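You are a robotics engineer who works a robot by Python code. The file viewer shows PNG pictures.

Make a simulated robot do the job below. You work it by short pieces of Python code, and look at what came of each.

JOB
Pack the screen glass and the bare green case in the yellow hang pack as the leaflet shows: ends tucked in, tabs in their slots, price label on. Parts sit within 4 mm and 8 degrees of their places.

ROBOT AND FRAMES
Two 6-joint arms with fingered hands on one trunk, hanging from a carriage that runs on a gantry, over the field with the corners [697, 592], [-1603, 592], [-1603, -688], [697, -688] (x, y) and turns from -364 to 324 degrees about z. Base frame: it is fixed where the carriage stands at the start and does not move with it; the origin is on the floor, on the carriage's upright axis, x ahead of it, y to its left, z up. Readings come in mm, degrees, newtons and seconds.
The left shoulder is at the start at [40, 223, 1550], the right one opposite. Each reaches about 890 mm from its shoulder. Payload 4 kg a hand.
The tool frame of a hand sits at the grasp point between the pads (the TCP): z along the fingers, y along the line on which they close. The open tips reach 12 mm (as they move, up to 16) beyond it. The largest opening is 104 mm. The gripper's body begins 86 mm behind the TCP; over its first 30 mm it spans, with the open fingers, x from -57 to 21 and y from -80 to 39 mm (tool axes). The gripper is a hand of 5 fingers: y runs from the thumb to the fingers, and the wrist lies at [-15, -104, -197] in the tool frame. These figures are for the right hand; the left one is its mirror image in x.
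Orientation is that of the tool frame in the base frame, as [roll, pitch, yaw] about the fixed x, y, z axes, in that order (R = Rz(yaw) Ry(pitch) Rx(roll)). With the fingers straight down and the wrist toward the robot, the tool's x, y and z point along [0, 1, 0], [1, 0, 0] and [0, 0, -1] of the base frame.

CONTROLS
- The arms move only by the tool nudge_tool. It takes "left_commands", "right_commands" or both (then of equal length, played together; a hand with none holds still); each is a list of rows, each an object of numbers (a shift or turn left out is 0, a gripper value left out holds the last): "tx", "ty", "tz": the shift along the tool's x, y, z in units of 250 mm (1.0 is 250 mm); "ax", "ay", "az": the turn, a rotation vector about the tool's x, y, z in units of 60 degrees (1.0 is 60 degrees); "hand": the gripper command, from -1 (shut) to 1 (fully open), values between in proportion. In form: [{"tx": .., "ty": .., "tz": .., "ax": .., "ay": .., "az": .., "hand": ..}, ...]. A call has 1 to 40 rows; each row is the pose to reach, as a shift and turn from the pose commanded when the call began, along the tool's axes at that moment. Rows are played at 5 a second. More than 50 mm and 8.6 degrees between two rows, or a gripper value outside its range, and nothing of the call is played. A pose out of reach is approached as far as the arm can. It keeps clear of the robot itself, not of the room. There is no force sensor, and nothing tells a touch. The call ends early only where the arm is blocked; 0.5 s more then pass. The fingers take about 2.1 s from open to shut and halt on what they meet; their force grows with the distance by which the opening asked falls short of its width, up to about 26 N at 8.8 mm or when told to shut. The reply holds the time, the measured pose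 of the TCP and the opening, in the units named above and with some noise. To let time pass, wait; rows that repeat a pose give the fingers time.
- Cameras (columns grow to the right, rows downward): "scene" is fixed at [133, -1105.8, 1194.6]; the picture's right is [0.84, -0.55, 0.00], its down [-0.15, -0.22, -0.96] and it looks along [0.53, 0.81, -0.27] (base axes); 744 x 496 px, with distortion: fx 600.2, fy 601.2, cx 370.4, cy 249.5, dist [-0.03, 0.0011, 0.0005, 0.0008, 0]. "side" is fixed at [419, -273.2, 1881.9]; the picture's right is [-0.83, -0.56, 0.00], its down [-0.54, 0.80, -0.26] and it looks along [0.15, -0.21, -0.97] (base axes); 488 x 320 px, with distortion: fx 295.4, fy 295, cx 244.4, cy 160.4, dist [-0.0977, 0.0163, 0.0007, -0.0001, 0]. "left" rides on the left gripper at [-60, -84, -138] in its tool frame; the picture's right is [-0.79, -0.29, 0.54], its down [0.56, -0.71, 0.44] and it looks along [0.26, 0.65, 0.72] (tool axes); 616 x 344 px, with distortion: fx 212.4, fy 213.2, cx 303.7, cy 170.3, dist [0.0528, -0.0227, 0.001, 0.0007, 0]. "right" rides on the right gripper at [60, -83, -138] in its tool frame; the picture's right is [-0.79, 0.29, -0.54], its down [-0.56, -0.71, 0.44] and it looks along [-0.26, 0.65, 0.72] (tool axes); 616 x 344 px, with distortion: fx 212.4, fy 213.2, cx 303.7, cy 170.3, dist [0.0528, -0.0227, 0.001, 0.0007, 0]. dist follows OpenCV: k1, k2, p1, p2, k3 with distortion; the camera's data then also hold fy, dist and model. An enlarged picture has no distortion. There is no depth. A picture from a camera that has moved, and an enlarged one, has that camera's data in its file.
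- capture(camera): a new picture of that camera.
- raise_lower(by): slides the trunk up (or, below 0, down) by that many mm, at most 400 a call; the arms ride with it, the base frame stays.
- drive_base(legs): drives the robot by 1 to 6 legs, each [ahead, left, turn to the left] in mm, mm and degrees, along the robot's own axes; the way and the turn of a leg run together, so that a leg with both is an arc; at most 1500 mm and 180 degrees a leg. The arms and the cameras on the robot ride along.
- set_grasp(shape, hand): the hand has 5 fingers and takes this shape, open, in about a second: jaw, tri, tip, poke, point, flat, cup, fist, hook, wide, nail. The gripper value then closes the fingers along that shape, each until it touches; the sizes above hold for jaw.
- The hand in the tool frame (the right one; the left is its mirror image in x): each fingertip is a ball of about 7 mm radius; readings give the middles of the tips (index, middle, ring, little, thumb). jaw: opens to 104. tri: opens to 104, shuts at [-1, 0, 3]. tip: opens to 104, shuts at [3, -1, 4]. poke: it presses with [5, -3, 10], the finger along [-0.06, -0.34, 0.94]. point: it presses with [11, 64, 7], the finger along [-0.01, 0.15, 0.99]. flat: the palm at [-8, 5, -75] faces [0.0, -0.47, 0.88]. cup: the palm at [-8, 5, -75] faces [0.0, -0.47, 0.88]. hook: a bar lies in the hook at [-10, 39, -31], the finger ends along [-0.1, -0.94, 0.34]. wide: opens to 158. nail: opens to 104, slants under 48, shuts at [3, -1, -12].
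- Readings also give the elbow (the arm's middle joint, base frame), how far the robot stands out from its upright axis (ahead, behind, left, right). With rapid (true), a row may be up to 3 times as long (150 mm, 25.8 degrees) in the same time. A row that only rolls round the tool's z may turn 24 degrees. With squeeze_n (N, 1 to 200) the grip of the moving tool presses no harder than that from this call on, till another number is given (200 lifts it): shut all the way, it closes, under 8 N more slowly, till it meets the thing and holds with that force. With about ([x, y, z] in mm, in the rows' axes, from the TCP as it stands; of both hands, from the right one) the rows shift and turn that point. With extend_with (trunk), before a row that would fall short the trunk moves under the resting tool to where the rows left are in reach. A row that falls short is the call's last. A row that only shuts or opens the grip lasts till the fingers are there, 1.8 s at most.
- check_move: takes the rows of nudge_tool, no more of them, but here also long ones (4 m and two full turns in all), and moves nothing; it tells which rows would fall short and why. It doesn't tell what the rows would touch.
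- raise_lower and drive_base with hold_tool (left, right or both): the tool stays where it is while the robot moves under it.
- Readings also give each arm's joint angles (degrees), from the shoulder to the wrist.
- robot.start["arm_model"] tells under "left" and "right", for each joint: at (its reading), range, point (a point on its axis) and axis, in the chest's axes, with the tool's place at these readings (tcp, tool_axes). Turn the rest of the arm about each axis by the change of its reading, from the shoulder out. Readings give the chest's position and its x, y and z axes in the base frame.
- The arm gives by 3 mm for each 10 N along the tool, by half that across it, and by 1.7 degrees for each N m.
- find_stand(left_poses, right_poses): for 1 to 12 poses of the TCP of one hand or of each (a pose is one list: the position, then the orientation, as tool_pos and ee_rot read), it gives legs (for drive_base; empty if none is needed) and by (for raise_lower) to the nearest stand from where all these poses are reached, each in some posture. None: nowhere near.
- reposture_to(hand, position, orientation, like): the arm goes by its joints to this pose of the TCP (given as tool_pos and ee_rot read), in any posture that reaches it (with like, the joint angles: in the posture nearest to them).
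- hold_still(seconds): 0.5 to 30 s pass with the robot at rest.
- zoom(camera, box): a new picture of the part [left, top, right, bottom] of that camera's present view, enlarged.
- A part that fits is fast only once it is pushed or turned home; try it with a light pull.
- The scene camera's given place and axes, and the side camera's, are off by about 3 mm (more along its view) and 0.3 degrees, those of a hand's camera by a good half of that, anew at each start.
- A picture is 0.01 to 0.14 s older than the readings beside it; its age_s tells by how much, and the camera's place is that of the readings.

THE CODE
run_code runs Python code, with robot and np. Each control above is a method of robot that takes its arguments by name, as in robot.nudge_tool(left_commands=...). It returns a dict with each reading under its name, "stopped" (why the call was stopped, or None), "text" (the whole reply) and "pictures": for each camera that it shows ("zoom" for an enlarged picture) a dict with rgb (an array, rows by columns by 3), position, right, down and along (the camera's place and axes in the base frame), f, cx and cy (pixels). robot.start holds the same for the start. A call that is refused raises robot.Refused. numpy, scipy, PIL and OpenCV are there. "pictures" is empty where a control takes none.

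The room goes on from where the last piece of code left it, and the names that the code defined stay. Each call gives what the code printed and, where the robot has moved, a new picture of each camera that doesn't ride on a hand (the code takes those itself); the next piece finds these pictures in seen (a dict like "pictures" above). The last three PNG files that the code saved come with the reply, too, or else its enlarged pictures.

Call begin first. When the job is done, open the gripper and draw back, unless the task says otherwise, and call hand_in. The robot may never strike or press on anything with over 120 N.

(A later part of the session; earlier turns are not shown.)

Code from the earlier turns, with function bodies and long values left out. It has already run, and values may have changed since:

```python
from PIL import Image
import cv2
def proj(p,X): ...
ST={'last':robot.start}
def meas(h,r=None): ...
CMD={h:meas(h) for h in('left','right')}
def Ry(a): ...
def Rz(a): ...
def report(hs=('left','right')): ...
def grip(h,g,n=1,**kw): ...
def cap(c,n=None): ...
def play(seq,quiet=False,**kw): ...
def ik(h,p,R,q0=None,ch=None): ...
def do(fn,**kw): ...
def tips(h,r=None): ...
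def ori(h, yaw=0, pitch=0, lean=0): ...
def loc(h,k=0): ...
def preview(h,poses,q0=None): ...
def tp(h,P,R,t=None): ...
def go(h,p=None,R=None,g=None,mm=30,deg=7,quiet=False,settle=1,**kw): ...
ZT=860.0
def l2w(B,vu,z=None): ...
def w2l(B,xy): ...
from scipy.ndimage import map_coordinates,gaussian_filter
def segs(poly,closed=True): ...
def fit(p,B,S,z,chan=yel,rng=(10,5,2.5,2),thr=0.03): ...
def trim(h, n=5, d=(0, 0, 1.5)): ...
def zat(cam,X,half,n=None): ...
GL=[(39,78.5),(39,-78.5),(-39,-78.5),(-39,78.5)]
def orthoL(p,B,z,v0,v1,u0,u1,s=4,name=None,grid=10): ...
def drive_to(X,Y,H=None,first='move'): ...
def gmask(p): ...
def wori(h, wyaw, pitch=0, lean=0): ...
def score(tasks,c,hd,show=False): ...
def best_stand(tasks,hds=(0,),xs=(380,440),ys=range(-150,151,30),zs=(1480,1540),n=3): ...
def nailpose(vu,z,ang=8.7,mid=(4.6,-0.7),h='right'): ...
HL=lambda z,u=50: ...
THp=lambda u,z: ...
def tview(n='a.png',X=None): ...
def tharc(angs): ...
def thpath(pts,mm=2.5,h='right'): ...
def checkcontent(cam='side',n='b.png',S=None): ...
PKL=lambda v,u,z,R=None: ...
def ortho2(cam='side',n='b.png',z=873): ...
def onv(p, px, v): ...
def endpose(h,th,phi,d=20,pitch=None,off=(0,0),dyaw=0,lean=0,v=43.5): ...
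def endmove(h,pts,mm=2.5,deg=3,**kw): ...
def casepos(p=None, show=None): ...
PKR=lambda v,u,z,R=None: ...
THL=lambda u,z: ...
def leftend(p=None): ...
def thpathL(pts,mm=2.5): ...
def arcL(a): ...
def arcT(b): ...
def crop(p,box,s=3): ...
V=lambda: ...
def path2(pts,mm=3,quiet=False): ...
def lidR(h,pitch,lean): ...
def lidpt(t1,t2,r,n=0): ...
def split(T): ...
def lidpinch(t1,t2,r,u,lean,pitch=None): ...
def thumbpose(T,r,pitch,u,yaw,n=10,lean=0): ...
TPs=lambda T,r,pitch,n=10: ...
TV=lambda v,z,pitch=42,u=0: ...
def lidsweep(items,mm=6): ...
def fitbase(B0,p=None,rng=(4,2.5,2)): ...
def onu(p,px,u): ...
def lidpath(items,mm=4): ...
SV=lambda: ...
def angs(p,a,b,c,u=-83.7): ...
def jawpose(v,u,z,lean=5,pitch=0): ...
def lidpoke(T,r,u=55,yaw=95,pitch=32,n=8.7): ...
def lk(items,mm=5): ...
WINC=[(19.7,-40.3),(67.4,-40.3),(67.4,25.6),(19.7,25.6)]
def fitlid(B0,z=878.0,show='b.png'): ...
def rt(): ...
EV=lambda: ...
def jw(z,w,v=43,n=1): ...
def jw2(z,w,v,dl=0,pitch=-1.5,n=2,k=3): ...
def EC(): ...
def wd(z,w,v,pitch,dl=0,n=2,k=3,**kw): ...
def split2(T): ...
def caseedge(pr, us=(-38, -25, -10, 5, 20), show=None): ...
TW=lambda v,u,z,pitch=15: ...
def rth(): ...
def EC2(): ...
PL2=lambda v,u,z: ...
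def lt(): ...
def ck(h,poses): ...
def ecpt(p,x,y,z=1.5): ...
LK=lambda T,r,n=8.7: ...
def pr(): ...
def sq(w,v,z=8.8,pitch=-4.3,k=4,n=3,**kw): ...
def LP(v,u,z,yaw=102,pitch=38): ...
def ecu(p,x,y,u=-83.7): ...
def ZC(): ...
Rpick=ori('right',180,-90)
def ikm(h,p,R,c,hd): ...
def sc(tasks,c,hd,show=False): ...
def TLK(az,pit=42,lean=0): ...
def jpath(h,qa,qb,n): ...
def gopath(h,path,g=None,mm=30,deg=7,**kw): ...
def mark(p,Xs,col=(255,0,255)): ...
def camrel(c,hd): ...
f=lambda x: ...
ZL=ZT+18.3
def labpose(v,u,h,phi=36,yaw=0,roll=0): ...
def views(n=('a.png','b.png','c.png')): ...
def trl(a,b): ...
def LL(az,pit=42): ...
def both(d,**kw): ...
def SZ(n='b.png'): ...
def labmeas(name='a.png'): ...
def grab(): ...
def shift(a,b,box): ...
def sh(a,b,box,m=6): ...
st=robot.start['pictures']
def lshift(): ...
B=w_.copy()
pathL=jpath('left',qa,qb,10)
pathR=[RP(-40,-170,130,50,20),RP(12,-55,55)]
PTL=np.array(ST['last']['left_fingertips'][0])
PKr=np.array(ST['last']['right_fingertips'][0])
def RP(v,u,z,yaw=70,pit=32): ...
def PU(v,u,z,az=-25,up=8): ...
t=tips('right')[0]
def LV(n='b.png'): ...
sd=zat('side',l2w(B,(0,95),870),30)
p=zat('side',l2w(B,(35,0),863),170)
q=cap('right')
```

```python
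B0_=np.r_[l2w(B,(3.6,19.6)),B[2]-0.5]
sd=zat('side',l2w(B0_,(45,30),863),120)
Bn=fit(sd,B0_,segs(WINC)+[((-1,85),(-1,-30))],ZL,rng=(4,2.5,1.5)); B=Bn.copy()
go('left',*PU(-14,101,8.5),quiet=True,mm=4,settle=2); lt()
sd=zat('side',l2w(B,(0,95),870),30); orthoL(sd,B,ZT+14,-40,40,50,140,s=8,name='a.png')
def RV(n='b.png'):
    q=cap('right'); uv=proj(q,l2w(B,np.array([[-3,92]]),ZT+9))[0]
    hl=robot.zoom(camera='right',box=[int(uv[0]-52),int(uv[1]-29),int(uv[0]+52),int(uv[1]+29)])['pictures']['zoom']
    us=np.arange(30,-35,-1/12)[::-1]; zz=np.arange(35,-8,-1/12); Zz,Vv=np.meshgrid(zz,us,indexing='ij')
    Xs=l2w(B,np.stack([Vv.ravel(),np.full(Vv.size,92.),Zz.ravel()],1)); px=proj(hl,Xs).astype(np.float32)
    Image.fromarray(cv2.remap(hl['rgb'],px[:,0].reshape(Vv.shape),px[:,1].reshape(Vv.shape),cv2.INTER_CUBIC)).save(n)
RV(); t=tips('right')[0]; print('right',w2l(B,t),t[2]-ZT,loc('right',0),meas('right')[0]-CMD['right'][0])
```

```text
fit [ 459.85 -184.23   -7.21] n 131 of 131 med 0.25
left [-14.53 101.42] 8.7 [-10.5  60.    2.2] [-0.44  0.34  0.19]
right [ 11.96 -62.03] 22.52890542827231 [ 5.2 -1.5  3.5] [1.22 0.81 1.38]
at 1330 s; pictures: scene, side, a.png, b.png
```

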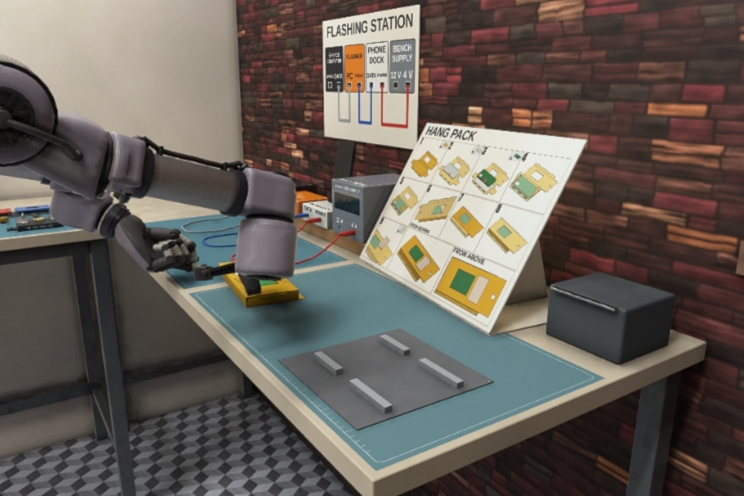

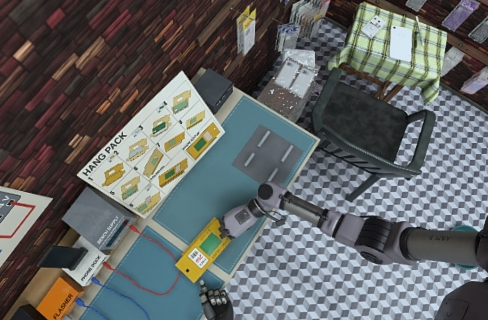

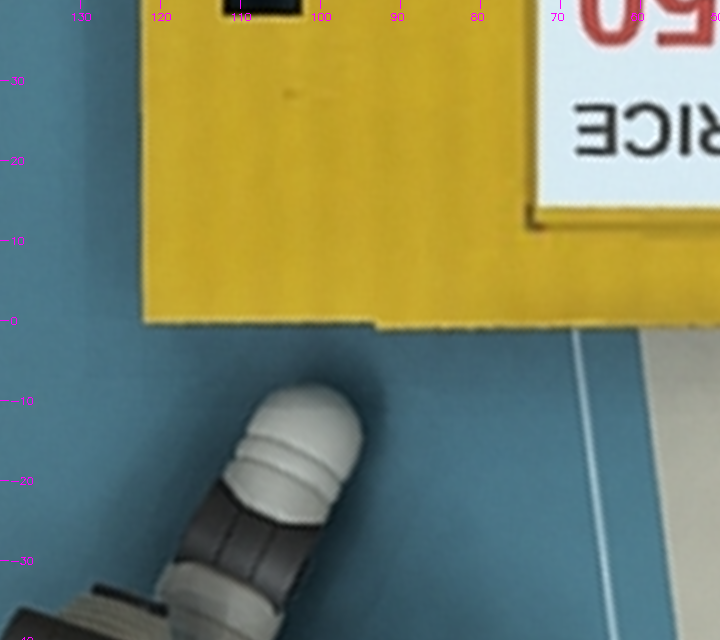

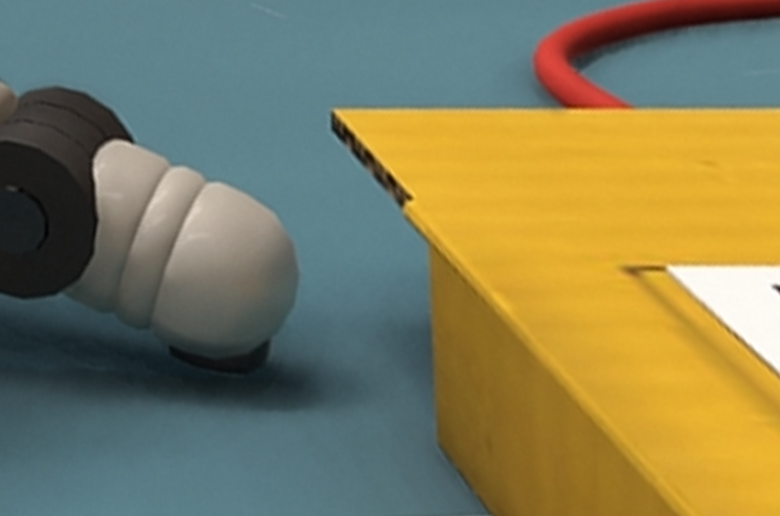

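```python
go('right',CMD['right'][0]+[0,0,-2],quiet=True,mm=0.7,settle=3)
def refit():
    sd=zat('side',l2w(B,(45,30),863),120); return fit(sd,B,segs(WINC)+[((-1,85),(-1,-30))],ZL,rng=(4,2.5,1.5))
B=refit(); t=tips('right')[0]; print('right',w2l(B,t),t[2]-ZT,loc('right',0),meas('right')[0]-CMD['right'][0])
go('left',*PU(-8,98,8.1),quiet=True,mm=2); go('left',*PU(2.5,95.5,8.1),quiet=True,mm=1.5,settle=2); lt()
RV(); sd=zat('side',l2w(B,(0,95),870),30); orthoL(sd,B,ZT+14,-40,40,50,140,s=8,name='a.png'); refit()
```

```text
fit [ 459.82 -184.31   -7.18] n 131 of 131 med 0.2
right [ 12.17 -62.96] 22.751153903095314 [ 5.  -1.1  2.9] [ 1.12 -0.19  2.88]
left [ 1.64 93.94] 8.0 [-10.5  60.    2.2] [-1.03 -1.55 -0.11]
fit [ 460.56 -182.4    -7.31] n 131 of 131 med 0.21
at 1336 s; pictures: scene, side, b.png, a.png
```

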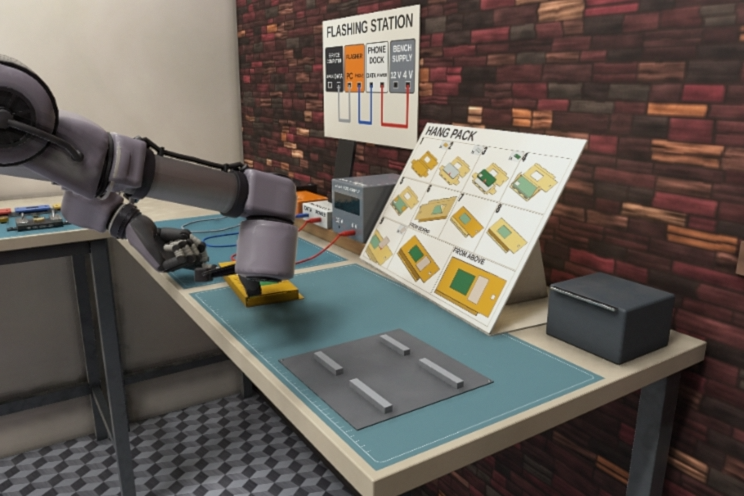

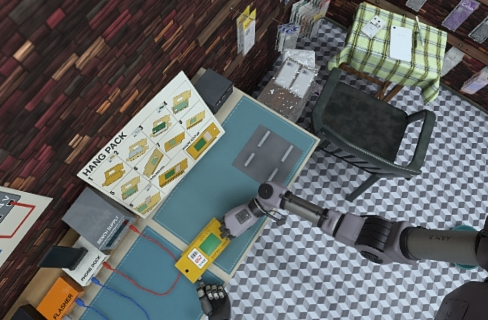

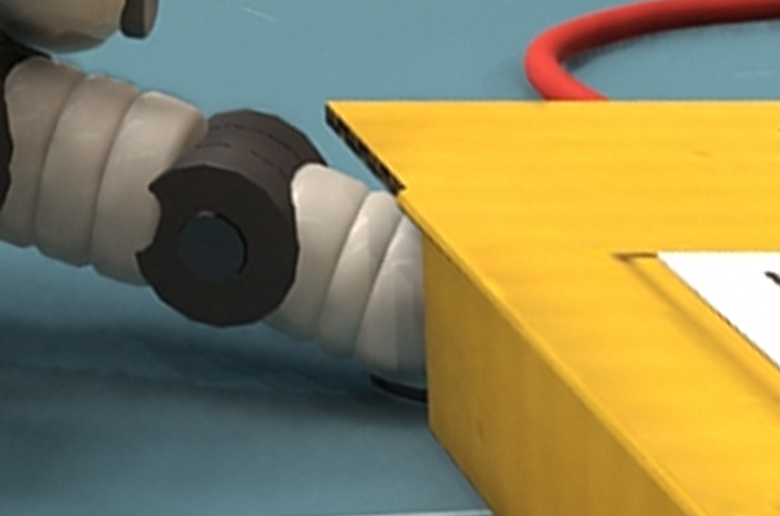

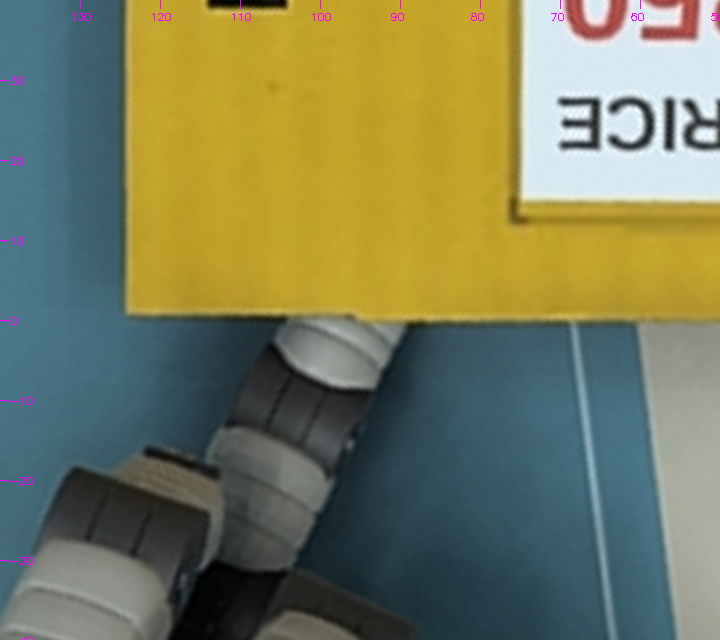

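```python
B=refit()
go('left',*PU(3,93.5,8.1),quiet=True,mm=1,settle=1)
for i in range(5):
    go('left',CMD['left'][0]+Rz(B[2])@[0,-1.0,0],quiet=True,mm=0.5,settle=2)
    Bn=refit(); t=tips('left')[0]; cm=CMD['left'][0]+CMD['left'][1]@PTL
    print(i,'cmd rel',w2l(Bn,cm).round(1),'tip rel',w2l(Bn,t).round(1),round(t[2]-ZT,1),loc('left',0),'pack shift',w2l(B,Bn[:2]).round(1))
    if w2l(Bn,cm)[1]<90.2: break
RV()
```

```text
fit [ 460.56 -182.39   -7.33] n 131 of 131 med 0.22
fit [ 460.97 -181.65   -7.41] n 131 of 131 med 0.24
0 cmd rel [ 2.6 91.7] tip rel [ 1.4 92.8] 8.1 [-10.5  60.    2.2] pack shift [0.3 0.8]
fit [ 461.03 -181.62   -7.4 ] n 131 of 131 med 0.21
1 cmd rel [ 2.5 90.7] tip rel [ 1.5 92.9] 8.1 [-10.5  60.    2.2] pack shift [0.4 0.8]
fit [ 461.02 -181.54   -7.42] n 131 of 131 med 0.26
2 cmd rel [ 2.5 89.6] tip rel [-0.8 93. ] 10.3 [-11.2  58.6  -1.3] pack shift [0.3 0.9]
at 1340 s; pictures: scene, side, b.png
```

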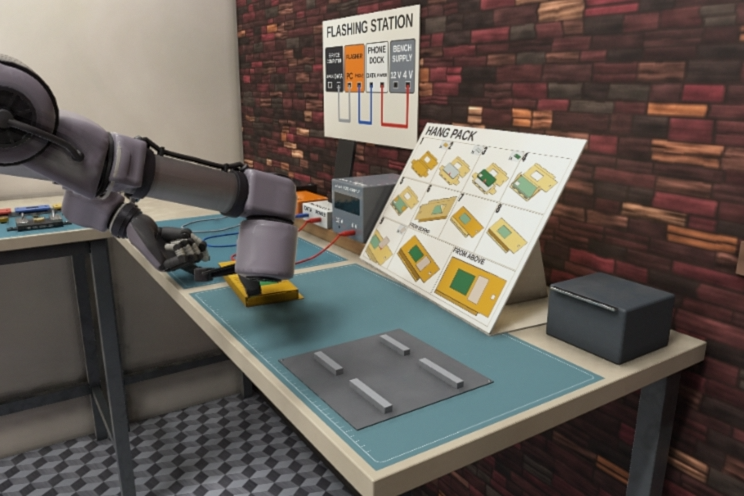

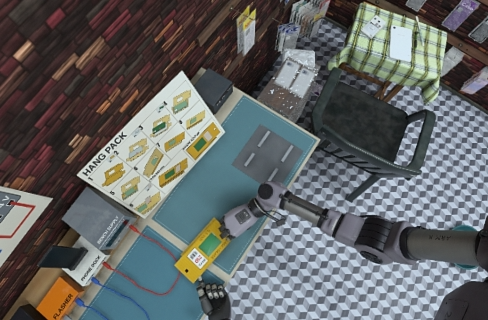

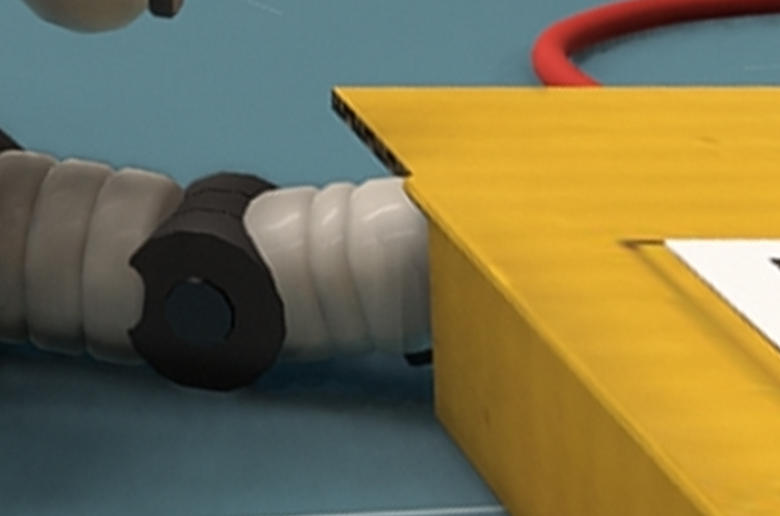

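```python
B=refit()
go('left',*PU(1,96,8.1),quiet=True,mm=1.5); go('left',*PU(-16,104,8.5),quiet=True,mm=3); lt()
go('left',*PU(-40,115,45),quiet=True,mm=10)
go('right',CMD['right'][0]+[0,0,8],quiet=True,mm=1.2); go('right',*RP(0,-90,90),quiet=True,mm=15)
B=refit()
go('left',*PU(-100,130,100),quiet=True)
Rv=Rz(B[2])@ori('left',12,46); Xc=l2w(B,(-185,90),ZT+66); Pv=Xc-Rv@np.array([-60,-84,-138.])
qa=np.array(ST['last']['left_joint angles']); qb,e=ik('left',Pv+[-40,0,110],Rv,[-20,15,0,100,70,-35,-60]); print(qa,qb.round(),e)
pathL=jpath('left',qa,qb,10)
print([(p_+R_@PTL).round().tolist() for p_,R_ in pathL]); print(ck('left',pathL+[(Pv,Rv)]))
```

```text
fit [ 461.04 -181.58   -7.38] n 131 of 131 med 0.21
left [-15.84 104.46] 7.8 [-10.   63.1   0.2] [1.38 0.12 2.59]
fit [ 460.72 -181.63   -7.57] n 131 of 131 med 0.2
[-34.4  16.1   0.  117.2  58.7 -31.8 126.2] [-26.  14.   0. 110.  98. -15. -87.] 2.9698878650660005e-13
[[391.0, -42.0, 973.0], [404.0, -47.0, 988.0], [414.0, -53.0, 1002.0], [422.0, -60.0, 1016.0], [429.0, -67.0, 1027.0], [434.0, -73.0, 1036.0], [439.0, -80.0, 1042.0], [443.0, -84.0, 1045.0], [449.0, -88.0, 1045.0], [455.0, -89.0, 1042.0]]
every row is in reach
at 1349 s; pictures: scene, side, 2362_zoom.png, 2369_zoom.png
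```

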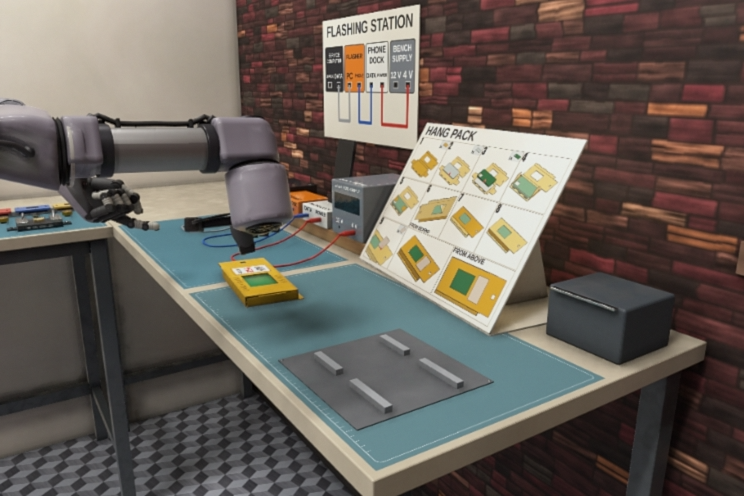

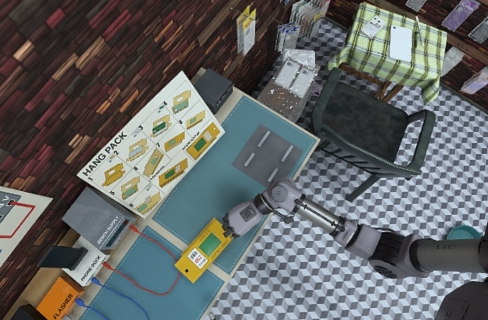

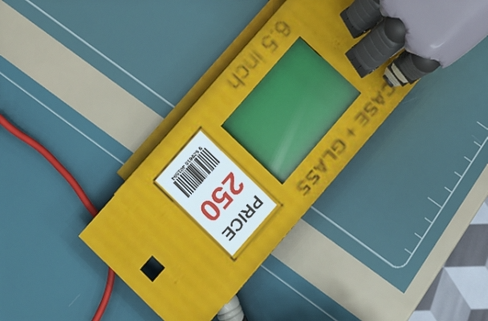

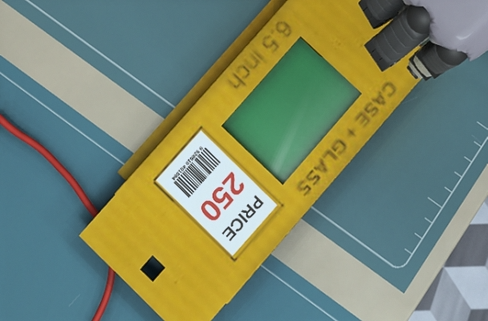

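```python
gopath('left',pathL,quiet=True); gopath('left',[(Pv+[0,0,35],Rv),(Pv,Rv)],quiet=True,mm=15); report(['left'])
def wallview(n='a.png'):
    q=cap('left'); uv=proj(q,l2w(B,np.array([[5,86]]),ZT+10))[0]
    hl=robot.zoom(camera='left',box=[int(uv[0]-50),int(uv[1]-28),int(uv[0]+50),int(uv[1]+28)])['pictures']['zoom']
    us=np.arange(105,70,-1/28); zz=np.arange(22,-4,-1/28); Zz,Uu=np.meshgrid(zz,us,indexing='ij')
    Xs=l2w(B,np.stack([np.full(Uu.size,2.),Uu.ravel(),Zz.ravel()],1)); px=proj(hl,Xs).astype(np.float32)
    im=cv2.remap(hl['rgb'],px[:,0].reshape(Uu.shape),px[:,1].reshape(Uu.shape),cv2.INTER_CUBIC)
    im=(255*(im/255.)**0.6).astype(np.uint8); Image.fromarray(im).save(n); return im
im=wallview(); Image.fromarray(EC2()).save('b.png')
```

```text
left pos [456.1 -62.7 890.1] rpy [134.1  -0.2  70.2] err [-1.71  1.61 -0.46] [ 0.22  0.03 -0.23] w 0.2 q [  -9.   14.    0.   71.  141.  -31. -134.]
at 1358 s; pictures: scene, side, a.png, b.png
```

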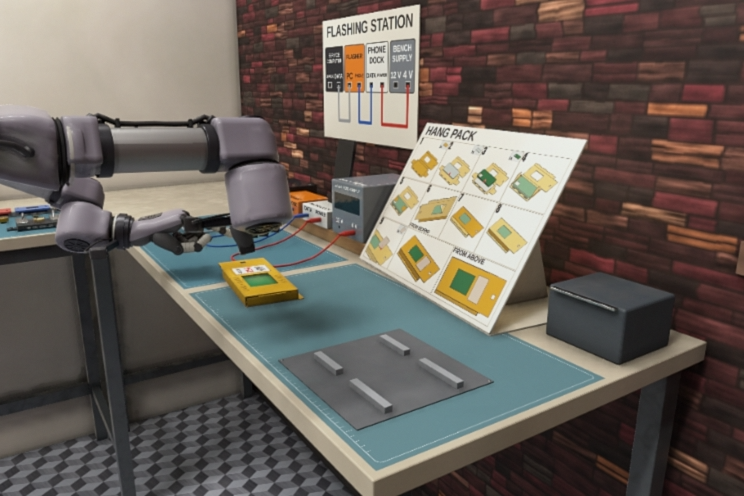

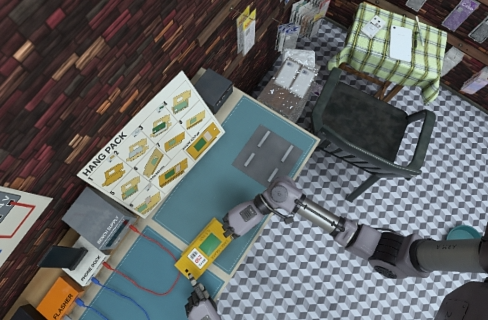

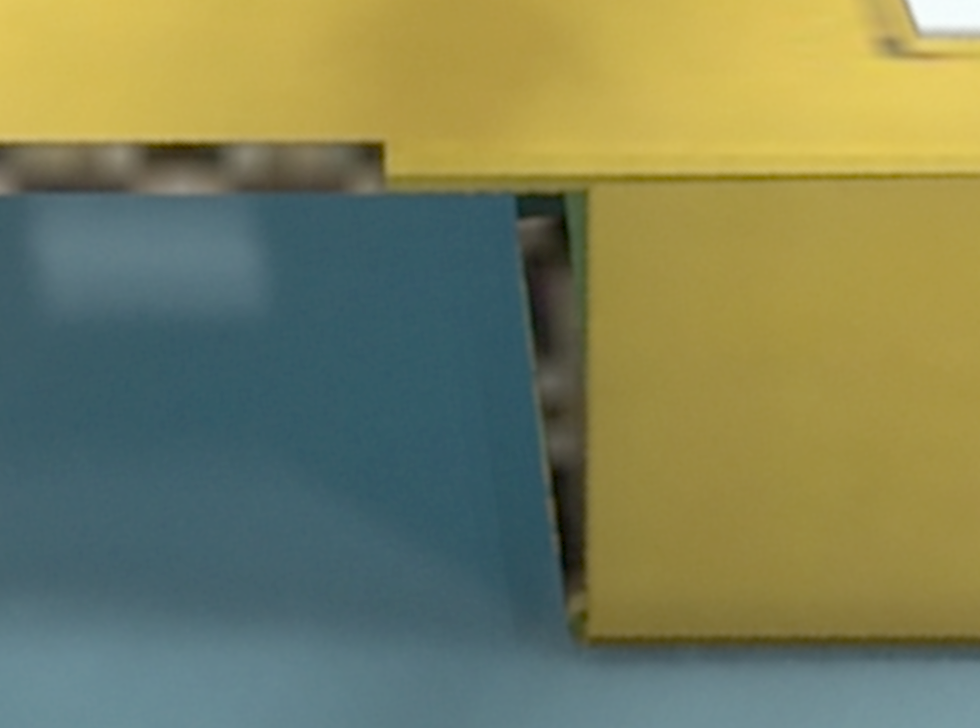

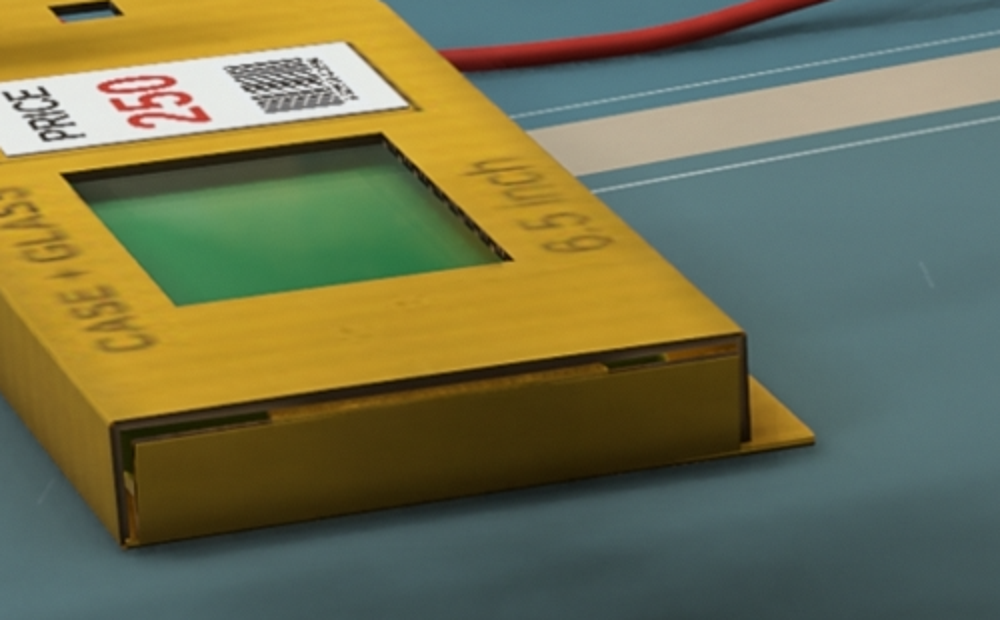

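```python
g=im.astype(float); ys=np.arange(240,590,5)
def edge(ch,x0,x1,sign):
    out=[]
    for y in ys:
        r=gaussian_filter(ch[y-2:y+3].mean(0),2); d=sign*np.gradient(r)[x0:x1]; k=d.argmax(); w=np.clip(d[max(0,k-4):k+5],0,None); out.append(x0+(np.arange(max(0,k-4),max(0,k-4)+len(w))*w).sum()/w.sum())
    return np.array(out)
xo=edge(g[...,2]-g[...,0],490,580,-1); xs=edge(g[...,0]+g[...,1]-2*g[...,2],578,605,1)
print('wall lean',np.degrees(np.arctan(np.polyfit(ys,xo,1)[0])).round(2),'spine end edge',np.degrees(np.arctan(np.polyfit(ys,xs,1)[0])).round(2))
p=EV()
P={n:ecu(p,*xy,u=-81.5) for n,xy in [('sb',(124,545)),('st',(113,424)),('lf',(742,336)),('fb',(746,441)),('ewt',(739,356)),('ewb',(741,449)),('ewnt',(134,445)),('ewnb',(140,542))]}
print({k:v.round(1).tolist() for k,v in P.items()})
ang=lambda a,b: round(float(np.degrees(np.arctan2(P[b][0]-P[a][0],P[b][1]-P[a][1]))),1)
print('spine from vertical',ang('sb','st'),'lid',ang('st','lf')-90,'front wall',ang('fb','lf'))
```

```text
wall lean 8.05 spine end edge -0.54
{'sb': [0.2, 1.1], 'st': [-0.3, 18.0], 'lf': [85.6, 17.5], 'fb': [85.7, 2.4], 'ewt': [85.1, 14.7], 'ewb': [85.0, 1.4], 'ewnt': [2.3, 14.7], 'ewnb': [2.4, 1.2]}
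spine from vertical -1.9 lid 0.29999999999999716 front wall -0.4
at 1358 s; pictures: 2381_zoom.png
```

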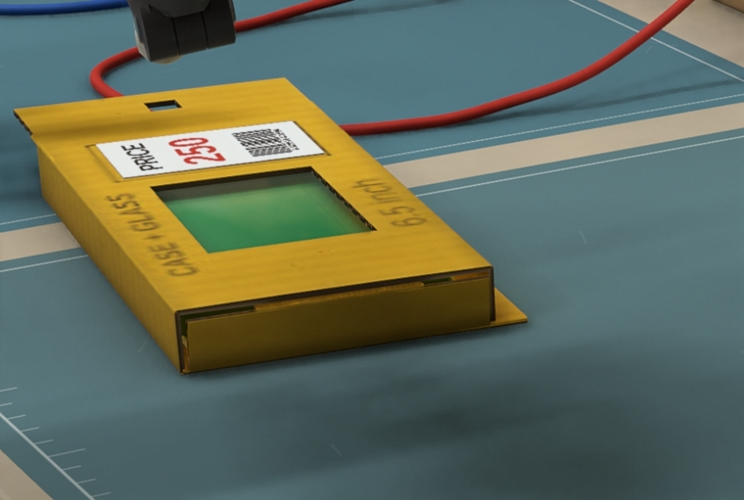

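```python
def wallmeas(show=None):
    q=cap('left'); uv=proj(q,l2w(B,np.array([[3,86]]),ZT+9))[0]
    hl=robot.zoom(camera='left',box=[int(uv[0]-48),int(uv[1]-27),int(uv[0]+48),int(uv[1]+27)])['pictures']['zoom']
    s=20; us=np.arange(115,60,-1/s); zz=np.arange(22,-4,-1/s); Zz,Uu=np.meshgrid(zz,us,indexing='ij')
    Xs=l2w(B,np.stack([np.full(Uu.size,2.3),Uu.ravel(),Zz.ravel()],1)); px=proj(hl,Xs).astype(np.float32)
    g=cv2.remap(hl['rgb'].astype(np.float32),px[:,0].reshape(Uu.shape),px[:,1].reshape(Uu.shape),cv2.INTER_CUBIC)
    ch=(g[...,2]-g[...,0])/(g.sum(2)+10)   # blue mat vs card
    ys=np.arange(int((22-13.5)*s),int((22-3.0)*s),2); xs=[]
    for y in ys:
        r=gaussian_filter(ch[y],1.5); x0=int((115-92)*s); bg=r[x0-30:x0].mean(); k=x0+np.argmax(r[x0:]<bg*0.5); xs.append(k-1+(r[k-1]-bg*.5)/(r[k-1]-r[k]))
    xs=np.array(xs); pf=np.polyfit(ys,xs,1); res=xs-np.polyval(pf,ys)
    # level: underside edge of the hang tab, and bottom edge of the spine
    xx=np.arange(int((115-108)*s),int((115-94)*s),3); yy=[]
    for x in xx:
        r=gaussian_filter(ch[:,x],1.5); y0=int((22-12)*s); bg=r[y0:y0+20].mean(); k=y0-np.argmax(r[y0::-1]<bg*0.5); yy.append(k+(bg*.5-r[k])/(r[k+1]-r[k]))
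    lv=np.degrees(np.arctan(np.polyfit(xx,yy,1)[0]))
    a=np.degrees(np.arctan(pf[0])); print('lean %.2f level %.2f -> %.2f  rms %.2f px; top z %.1f'%(a,lv,a+lv,res.std(),22-np.mean(yy)/s))
    if show:
        im=(255*(np.clip(g,0,255)/255.)**0.6).astype(np.uint8).copy()
        for x,y in zip(xs[::4],ys[::4]): cv2.circle(im,(int(round(x)),int(y)),1,(255,0,255),-1)
        Image.fromarray(im).save(show)
    return a+lv
A=[wallmeas('a.png')]
for d in ([0,-3,0],[0,3,3],[4,2,-2],[-3,-4,4]):
    go('left',Pv+Rz(B[2])@np.array(d,float),Rv,quiet=True,mm=4,settle=2); A.append(wallmeas())
print(np.mean(A),np.std(A))
```

```text
lean 6.59 level -0.42 -> 6.17  rms 0.54 px; top z 14.9
lean 6.81 level -0.36 -> 6.45  rms 2.01 px; top z 14.8
lean 6.72 level -0.35 -> 6.37  rms 0.52 px; top z 14.8
lean 6.03 level -0.33 -> 5.71  rms 1.23 px; top z 14.1
lean 7.86 level -0.02 -> 7.84  rms 2.75 px; top z 15.9
6.50847019501173 0.7144172109397469
at 1363 s; pictures: scene, side, a.png
```

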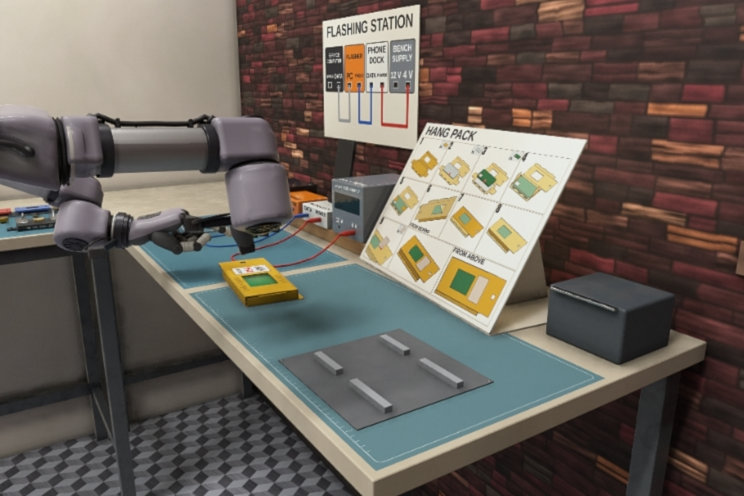

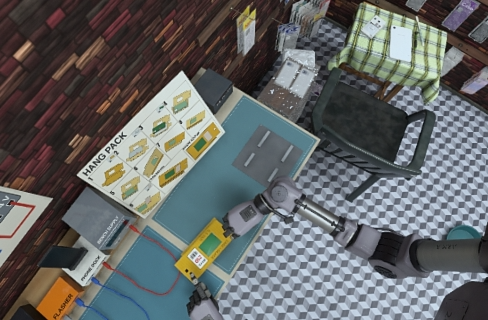

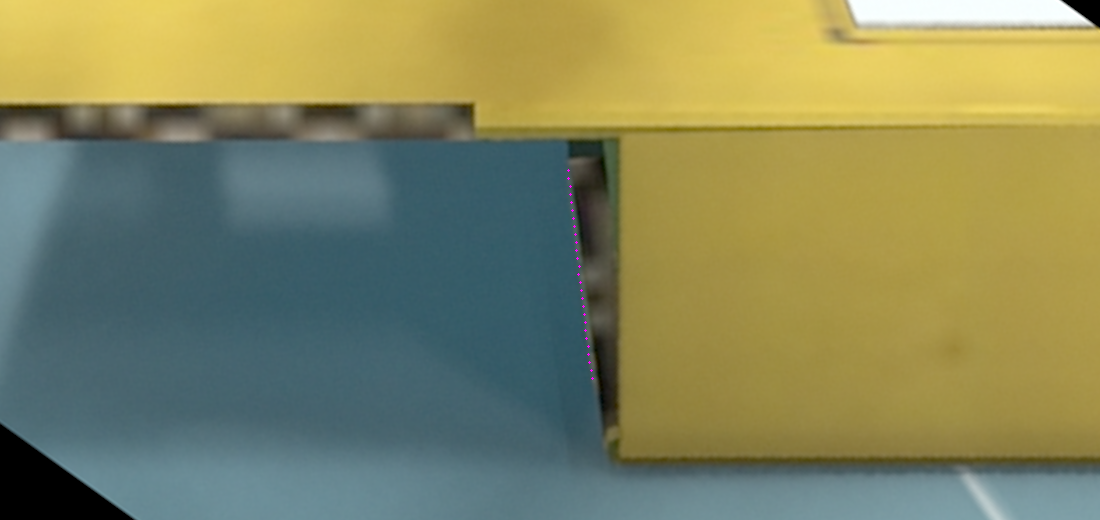

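```python
go('left',Pv+[-30,0,90],Rv,quiet=True,mm=15)
pathR=[RP(-30,-150,130,55,25),RP(-110,-280,170,30,15)]
t=ck('right',pathR); print(t)
if t.startswith('every'): gopath('right',pathR,quiet=True)
p=zat('side',l2w(B,(45,0),863),170); B=fit(p,B,segs(WINC)+[((-1,85),(-1,-70))],ZL,rng=(3,1.5)); orthoL(p,B,ZL,-15,110,-100,135,s=4.5,name='a.png')
Rw=Rz(B[2])@ori('left',75,12); Xc=l2w(B,(40,95),ZT+215); Pw=Xc-Rw@np.array([-60,-84,-138.]); print(w2l(B,Pw),Pw[2]-ZT)
pathL=[(np.r_[l2w(B,(-10,100)),ZT+120],Rz(B[2])@ori('left',35,30)),(Pw,Rw)]
t=ck('left',pathL); print(t)
if t.startswith('every'):
    gopath('left',pathL,quiet=True)
    q=cap('left'); uv=proj(q,l2w(B,np.array([[45,-15]]),ZL))[0]; print(uv)
    hl=robot.zoom(camera='left',box=[int(uv[0]-70),int(uv[1]-45),int(uv[0]+70),int(uv[1]+45)])['pictures']['zoom']
    bw=fit(hl,B,segs(WINC),ZL,rng=(3,1.5))
    im=orthoL(hl,bw,ZT+13,5,85,-65,35,s=9); Image.fromarray((255*(im/255.)**0.7).astype(np.uint8)).save('b.png')
```

```text
right hand would fall short: row 1 (row 1: the arm would meet the robot's body; short by 11.0 mm and 2.0 degrees; another posture of the arm reaches t
fit [ 460.74 -181.97   -7.45] n 147 of 147 med 0.15
[126.65   3.45] 97.48021312742662
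every row is in reach
[434.26 211.42]
fit [ 460.94 -180.62   -7.14] n 68 of 86 med 0.24
at 1367 s; pictures: scene, side, a.png, b.png
```

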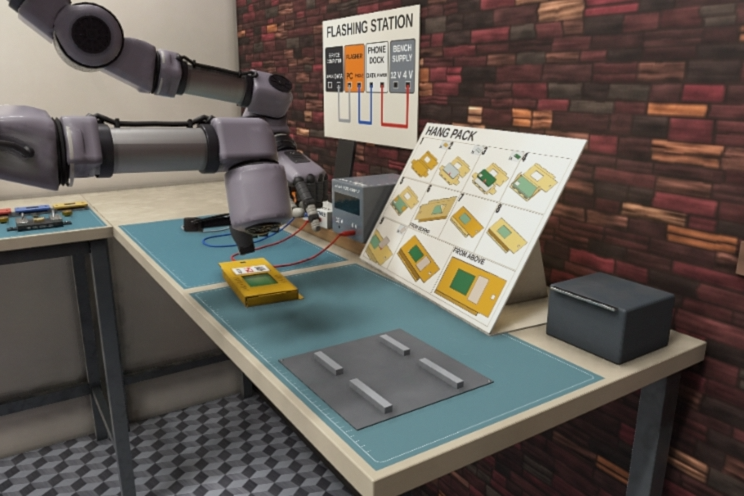

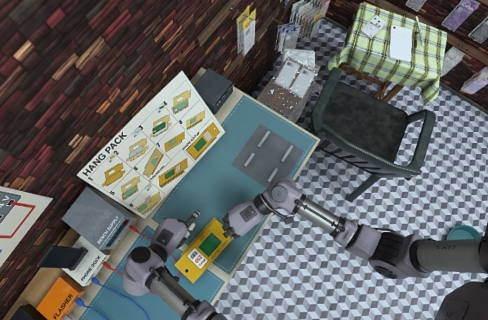

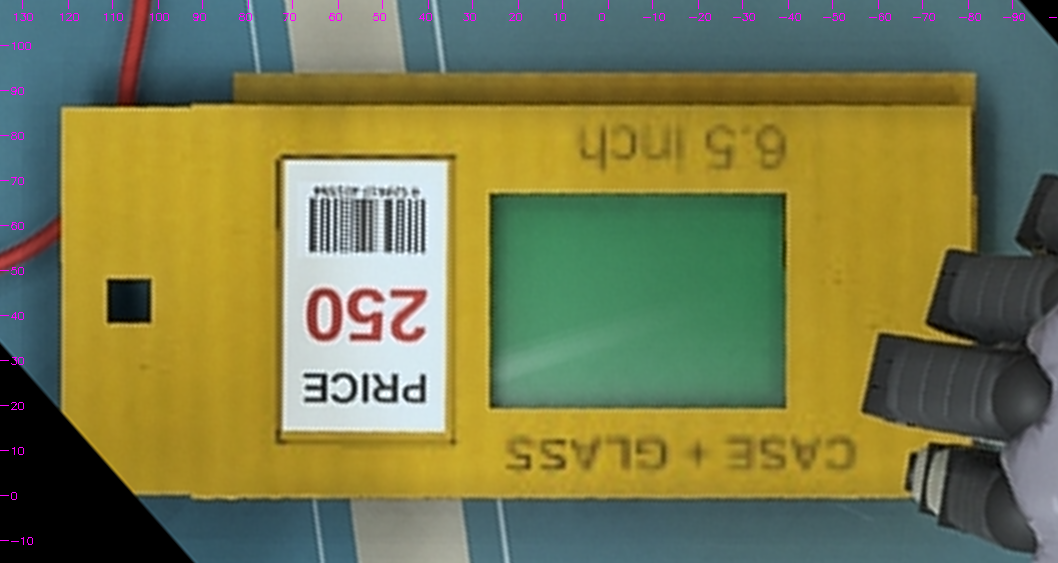

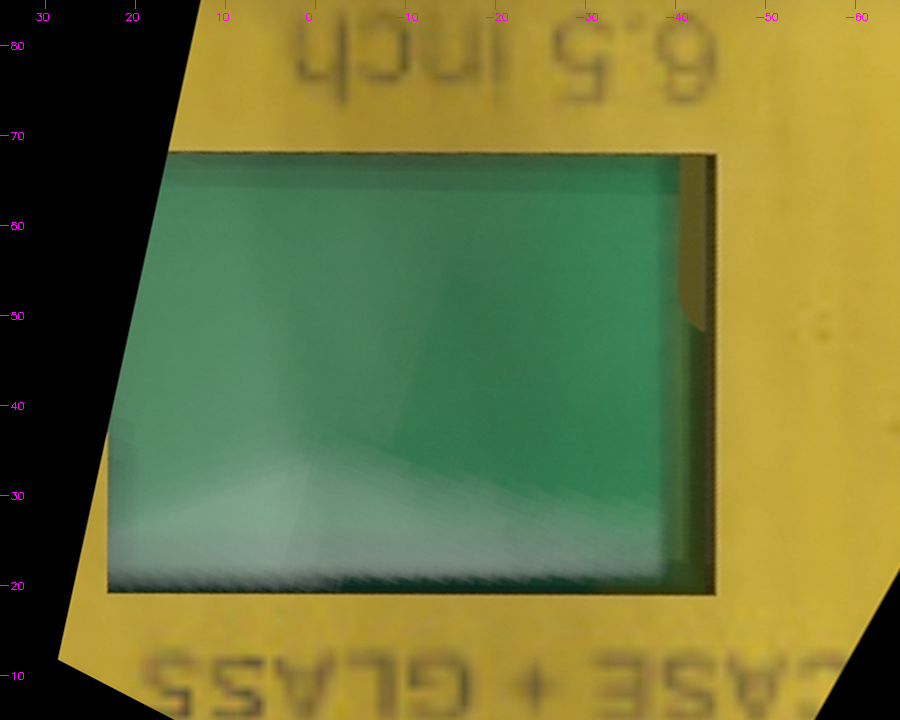

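```python
gopath('left',[(np.r_[l2w(B,(-10,100)),ZT+130],Rz(B[2])@ori('left',35,30)),(np.r_[l2w(B,(-120,170)),ZT+170],Rz(B[2])@ori('left',35,15))],quiet=True)
print(GL)
Rr_=ori('right',70,32)
def slitpose(al,el=35,d=215):
    a,e=np.radians([al,el]); Xc=l2w(B,(1.45-d*np.cos(e)*np.sin(a),-81-d*np.cos(e)*np.cos(a)),ZT+8+d*np.sin(e)); return Xc-Rr_@np.array([60,-83,-138.]),Rr_
for al in (25,42): print(al,w2l(B,slitpose(al)[0]),slitpose(al)[0][2]-ZT,ck('right',[slitpose(al)]))
def slitview():
    q=cap('right'); uv=proj(q,l2w(B,np.array([[1.5,-81]]),ZT+9))[0]
    hl=robot.zoom(camera='right',box=[int(uv[0]-48),int(uv[1]-27),int(uv[0]+48),int(uv[1]+27)])['pictures']['zoom']
    s=36; vs=np.arange(-5,9,1/s); zz=np.arange(20,-2,-1/s); Zz,Vv=np.meshgrid(zz,vs,indexing='ij')
    Xs=l2w(B,np.stack([Vv.ravel(),np.full(Vv.size,-81.4),Zz.ravel()],1)); px=proj(hl,Xs).astype(np.float32)
    im=cv2.remap(hl['rgb'],px[:,0].reshape(Vv.shape),px[:,1].reshape(Vv.shape),cv2.INTER_CUBIC); im=(255*(im/255.)**0.55).astype(np.uint8).copy()
    for z in range(0,20,2): cv2.line(im,(0,int((20-z)*s)),(12,int((20-z)*s)),(255,0,255),1); cv2.putText(im,str(z),(14,int((20-z)*s)+4),0,0.4,(255,0,255),1)
    print('cam',w2l(B,hl['position']).round(1),round(hl['position'][2]-ZT,1)); return im
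ims=[]
for al in (25,42):
    if ck('right',[slitpose(al)]).startswith('every'):
        go('right',*slitpose(al),quiet=True,mm=12,settle=2); ims.append(slitview())
Image.fromarray(np.hstack(ims)).save('a.png')
```

```text
[(39, 78.5), (39, -78.5), (-39, -78.5), (-39, 78.5)]
25 [  16.77 -113.56] 58.27159547724409 every row is in reach
42 [-26.65 -84.83] 58.27159547724409 every row is in reach
cam [ -72.5 -238. ] 131.6
cam [-116.5 -212.1] 130.3
at 1374 s; pictures: scene, side, a.png
```

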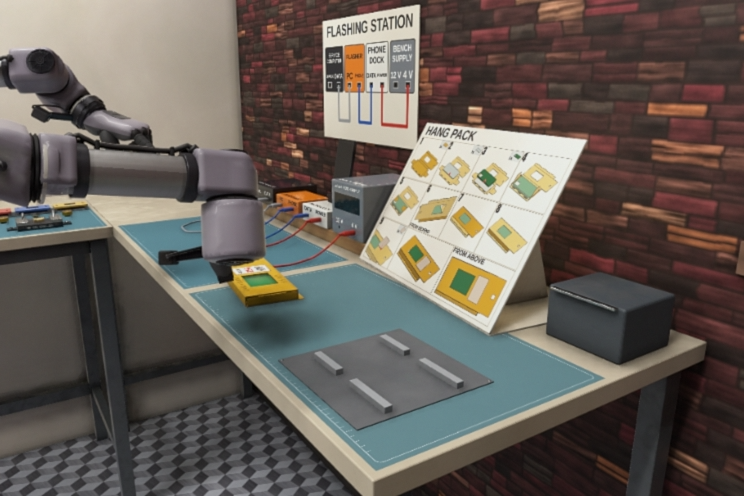

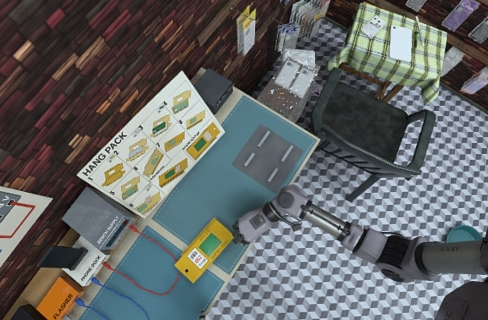

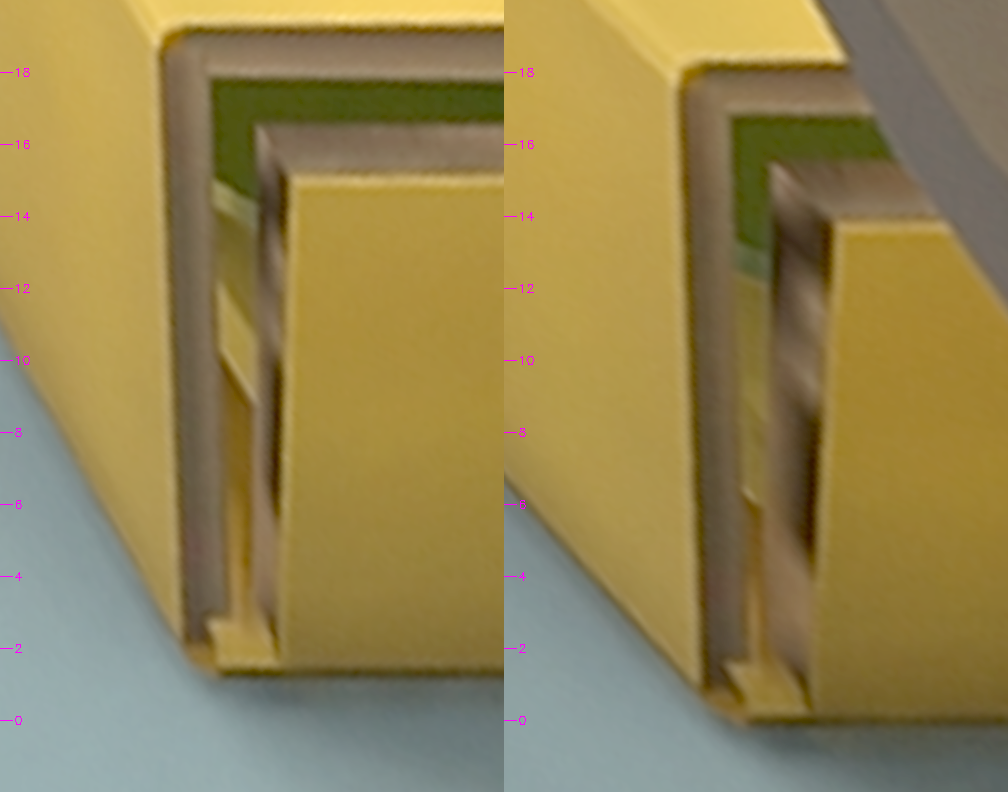

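```python
gopath('right',[RP(-40,-170,110,70,30)],quiet=True)
Rl_=ori('left',62,32)
def slitposeL(al,el=33,d=215):
    a,e=np.radians([al,el]); Xc=l2w(B,(1.45-d*np.cos(e)*np.sin(a),85.7+d*np.cos(e)*np.cos(a)),ZT+8+d*np.sin(e)); return Xc-Rl_@np.array([-60,-84,-138.]),Rl_
def slitviewL():
    q=cap('left'); uv=proj(q,l2w(B,np.array([[1.5,86]]),ZT+9))[0]
    hl=robot.zoom(camera='left',box=[int(uv[0]-48),int(uv[1]-27),int(uv[0]+48),int(uv[1]+27)])['pictures']['zoom']
    s=36; vs=np.arange(-4,7,1/s); zz=np.arange(20,-2,-1/s); Zz,Vv=np.meshgrid(zz,vs,indexing='ij')
    Xs=l2w(B,np.stack([Vv.ravel(),np.full(Vv.size,85.7),Zz.ravel()],1)); px=proj(hl,Xs).astype(np.float32)
    im=cv2.remap(hl['rgb'],px[:,0].reshape(Vv.shape),px[:,1].reshape(Vv.shape),cv2.INTER_CUBIC); im=(255*(im/255.)**0.5).astype(np.uint8).copy()
    for z in range(0,20,2): cv2.line(im,(0,int((20-z)*s)),(12,int((20-z)*s)),(255,0,255),1); cv2.putText(im,str(z),(14,int((20-z)*s)+4),0,0.4,(255,0,255),1)
    print('cam',w2l(B,hl['position']).round(1),round(hl['position'][2]-ZT,1)); return im
ims=[]
for al in (22,33,45):
    ps=slitposeL(al); t=ck('left',[(ps[0]+[0,0,25],ps[1]),ps]); print(al,w2l(B,ps[0]),ps[0][2]-ZT,t)
    if t.startswith('every'):
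        if not ims: go('left',ps[0]+[0,0,25],ps[1],quiet=True)
        go('left',*ps,quiet=True,mm=12,settle=2); ims.append(slitviewL())
Image.fromarray(np.hstack(ims)).save('a.png')
```

```text
22 [ 66.51 170.09] 52.57997345423314 left hand would fall short: row 2 (row 2: the arm is stretched; short by 11.0 mm and 0.0 degrees; the last pose is in reach with the trunk moved by -1
33 [ 35.86 154.13] 52.57997345423314 every row is in reach
cam [-97.2 238.1] 126.9
45 [  6.56 130.4 ] 52.57997345423314 every row is in reach
cam [-126.4  212. ] 128.2
at 1380 s; pictures: scene, side, a.png
```

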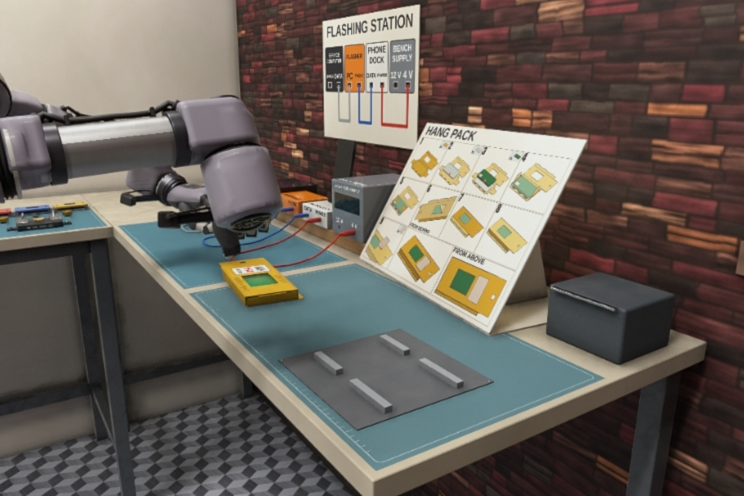

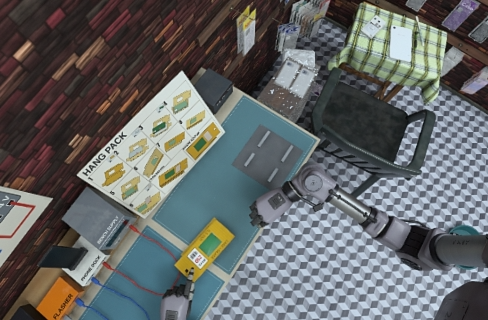

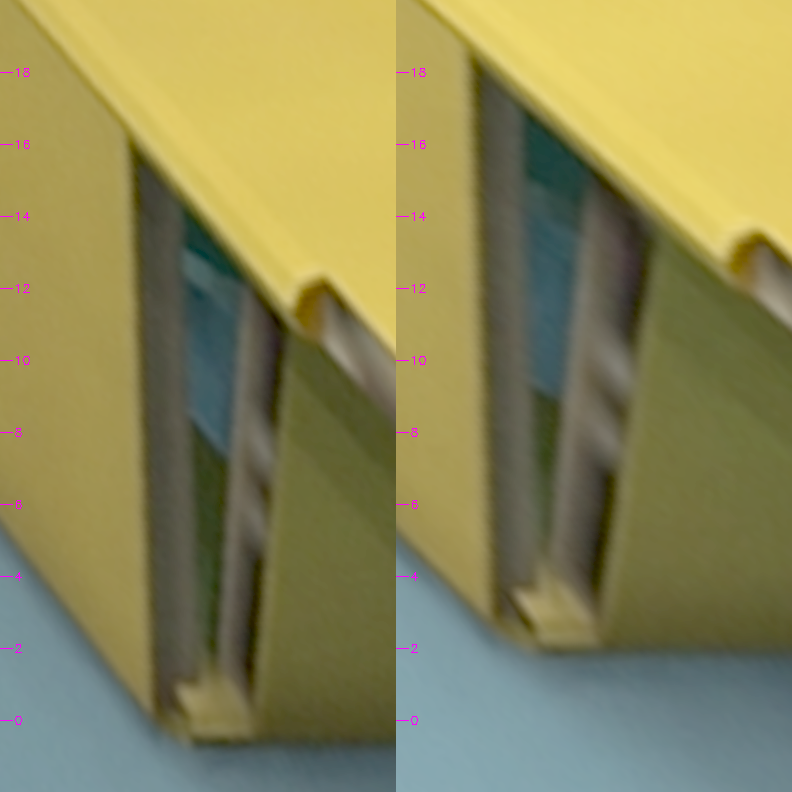

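```python
go('left',CMD['left'][0]+[-20,10,70],quiet=True,mm=15)
go('right',CMD['right'][0]+[0,-30,40],quiet=True,mm=15)
do('drive_base',legs=[[-260,0,0]])
do('set_grasp',shape='jaw',hand='left'); do('set_grasp',shape='jaw',hand='right')
play({h:[(CMD[h][0],CMD[h][1],1)]*3 for h in ('left','right')},quiet=True)
do('hold_still',seconds=10); report()
b_,w_=labmeas('x.png')
p=zat('side',l2w(B,(45,10),863),170); orthoL(p,w_,ZL,-15,110,-100,135,s=4.5,name='a.png')
Image.fromarray(EC2()).save('b.png')
sn_now=cap('scene'); s_now=cap('side')
Image.fromarray(np.vstack([st['scene']['rgb'],sn_now['rgb']])).save('c.png')
print('leaflet',sh(st['scene']['rgb'],sn_now['rgb'],(470,150,570,300)),'dispenser',sh(st['scene']['rgb'],sn_now['rgb'],(615,280,685,365)),'supply',sh(st['scene']['rgb'],sn_now['rgb'],(330,172,372,240)))
```

```text
base [-259.1, -269.5, -0.0] chest [-260.3, -273.0, 1500.9]
left pos [201.9 -45.2 982.8] rpy [148.1   0.   27.7] err [-0.4  0.   0. ] [-0.09 -0.05 -0.  ] w 98.2 q [  2.  24.   0.  87.  91. -65. -81.]
right pos [ 144.4 -365.6 1013.1] rpy [149.8   0.1 159.9] err [-0.4  0.   0. ] [0. 0. 0.] w 102.7 q [ -6.   5.   0. 107.  68. -75. -71.]
fit [ 461.23 -180.81   -7.86] n 72 of 72 med 0.1
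fit [ 460.67 -181.78   -7.57] n 153 of 153 med 0.2
label centre in lid frame [44.2  53.82] angle -0.3
leaflet (np.float64(1.0), np.float64(0.0), 0.99) dispenser (np.float64(0.0), np.float64(0.0), 1.0) supply (np.float64(0.25), np.float64(0.0), 0.97)
at 1398 s; pictures: scene, side, a.png, b.png, c.png
```

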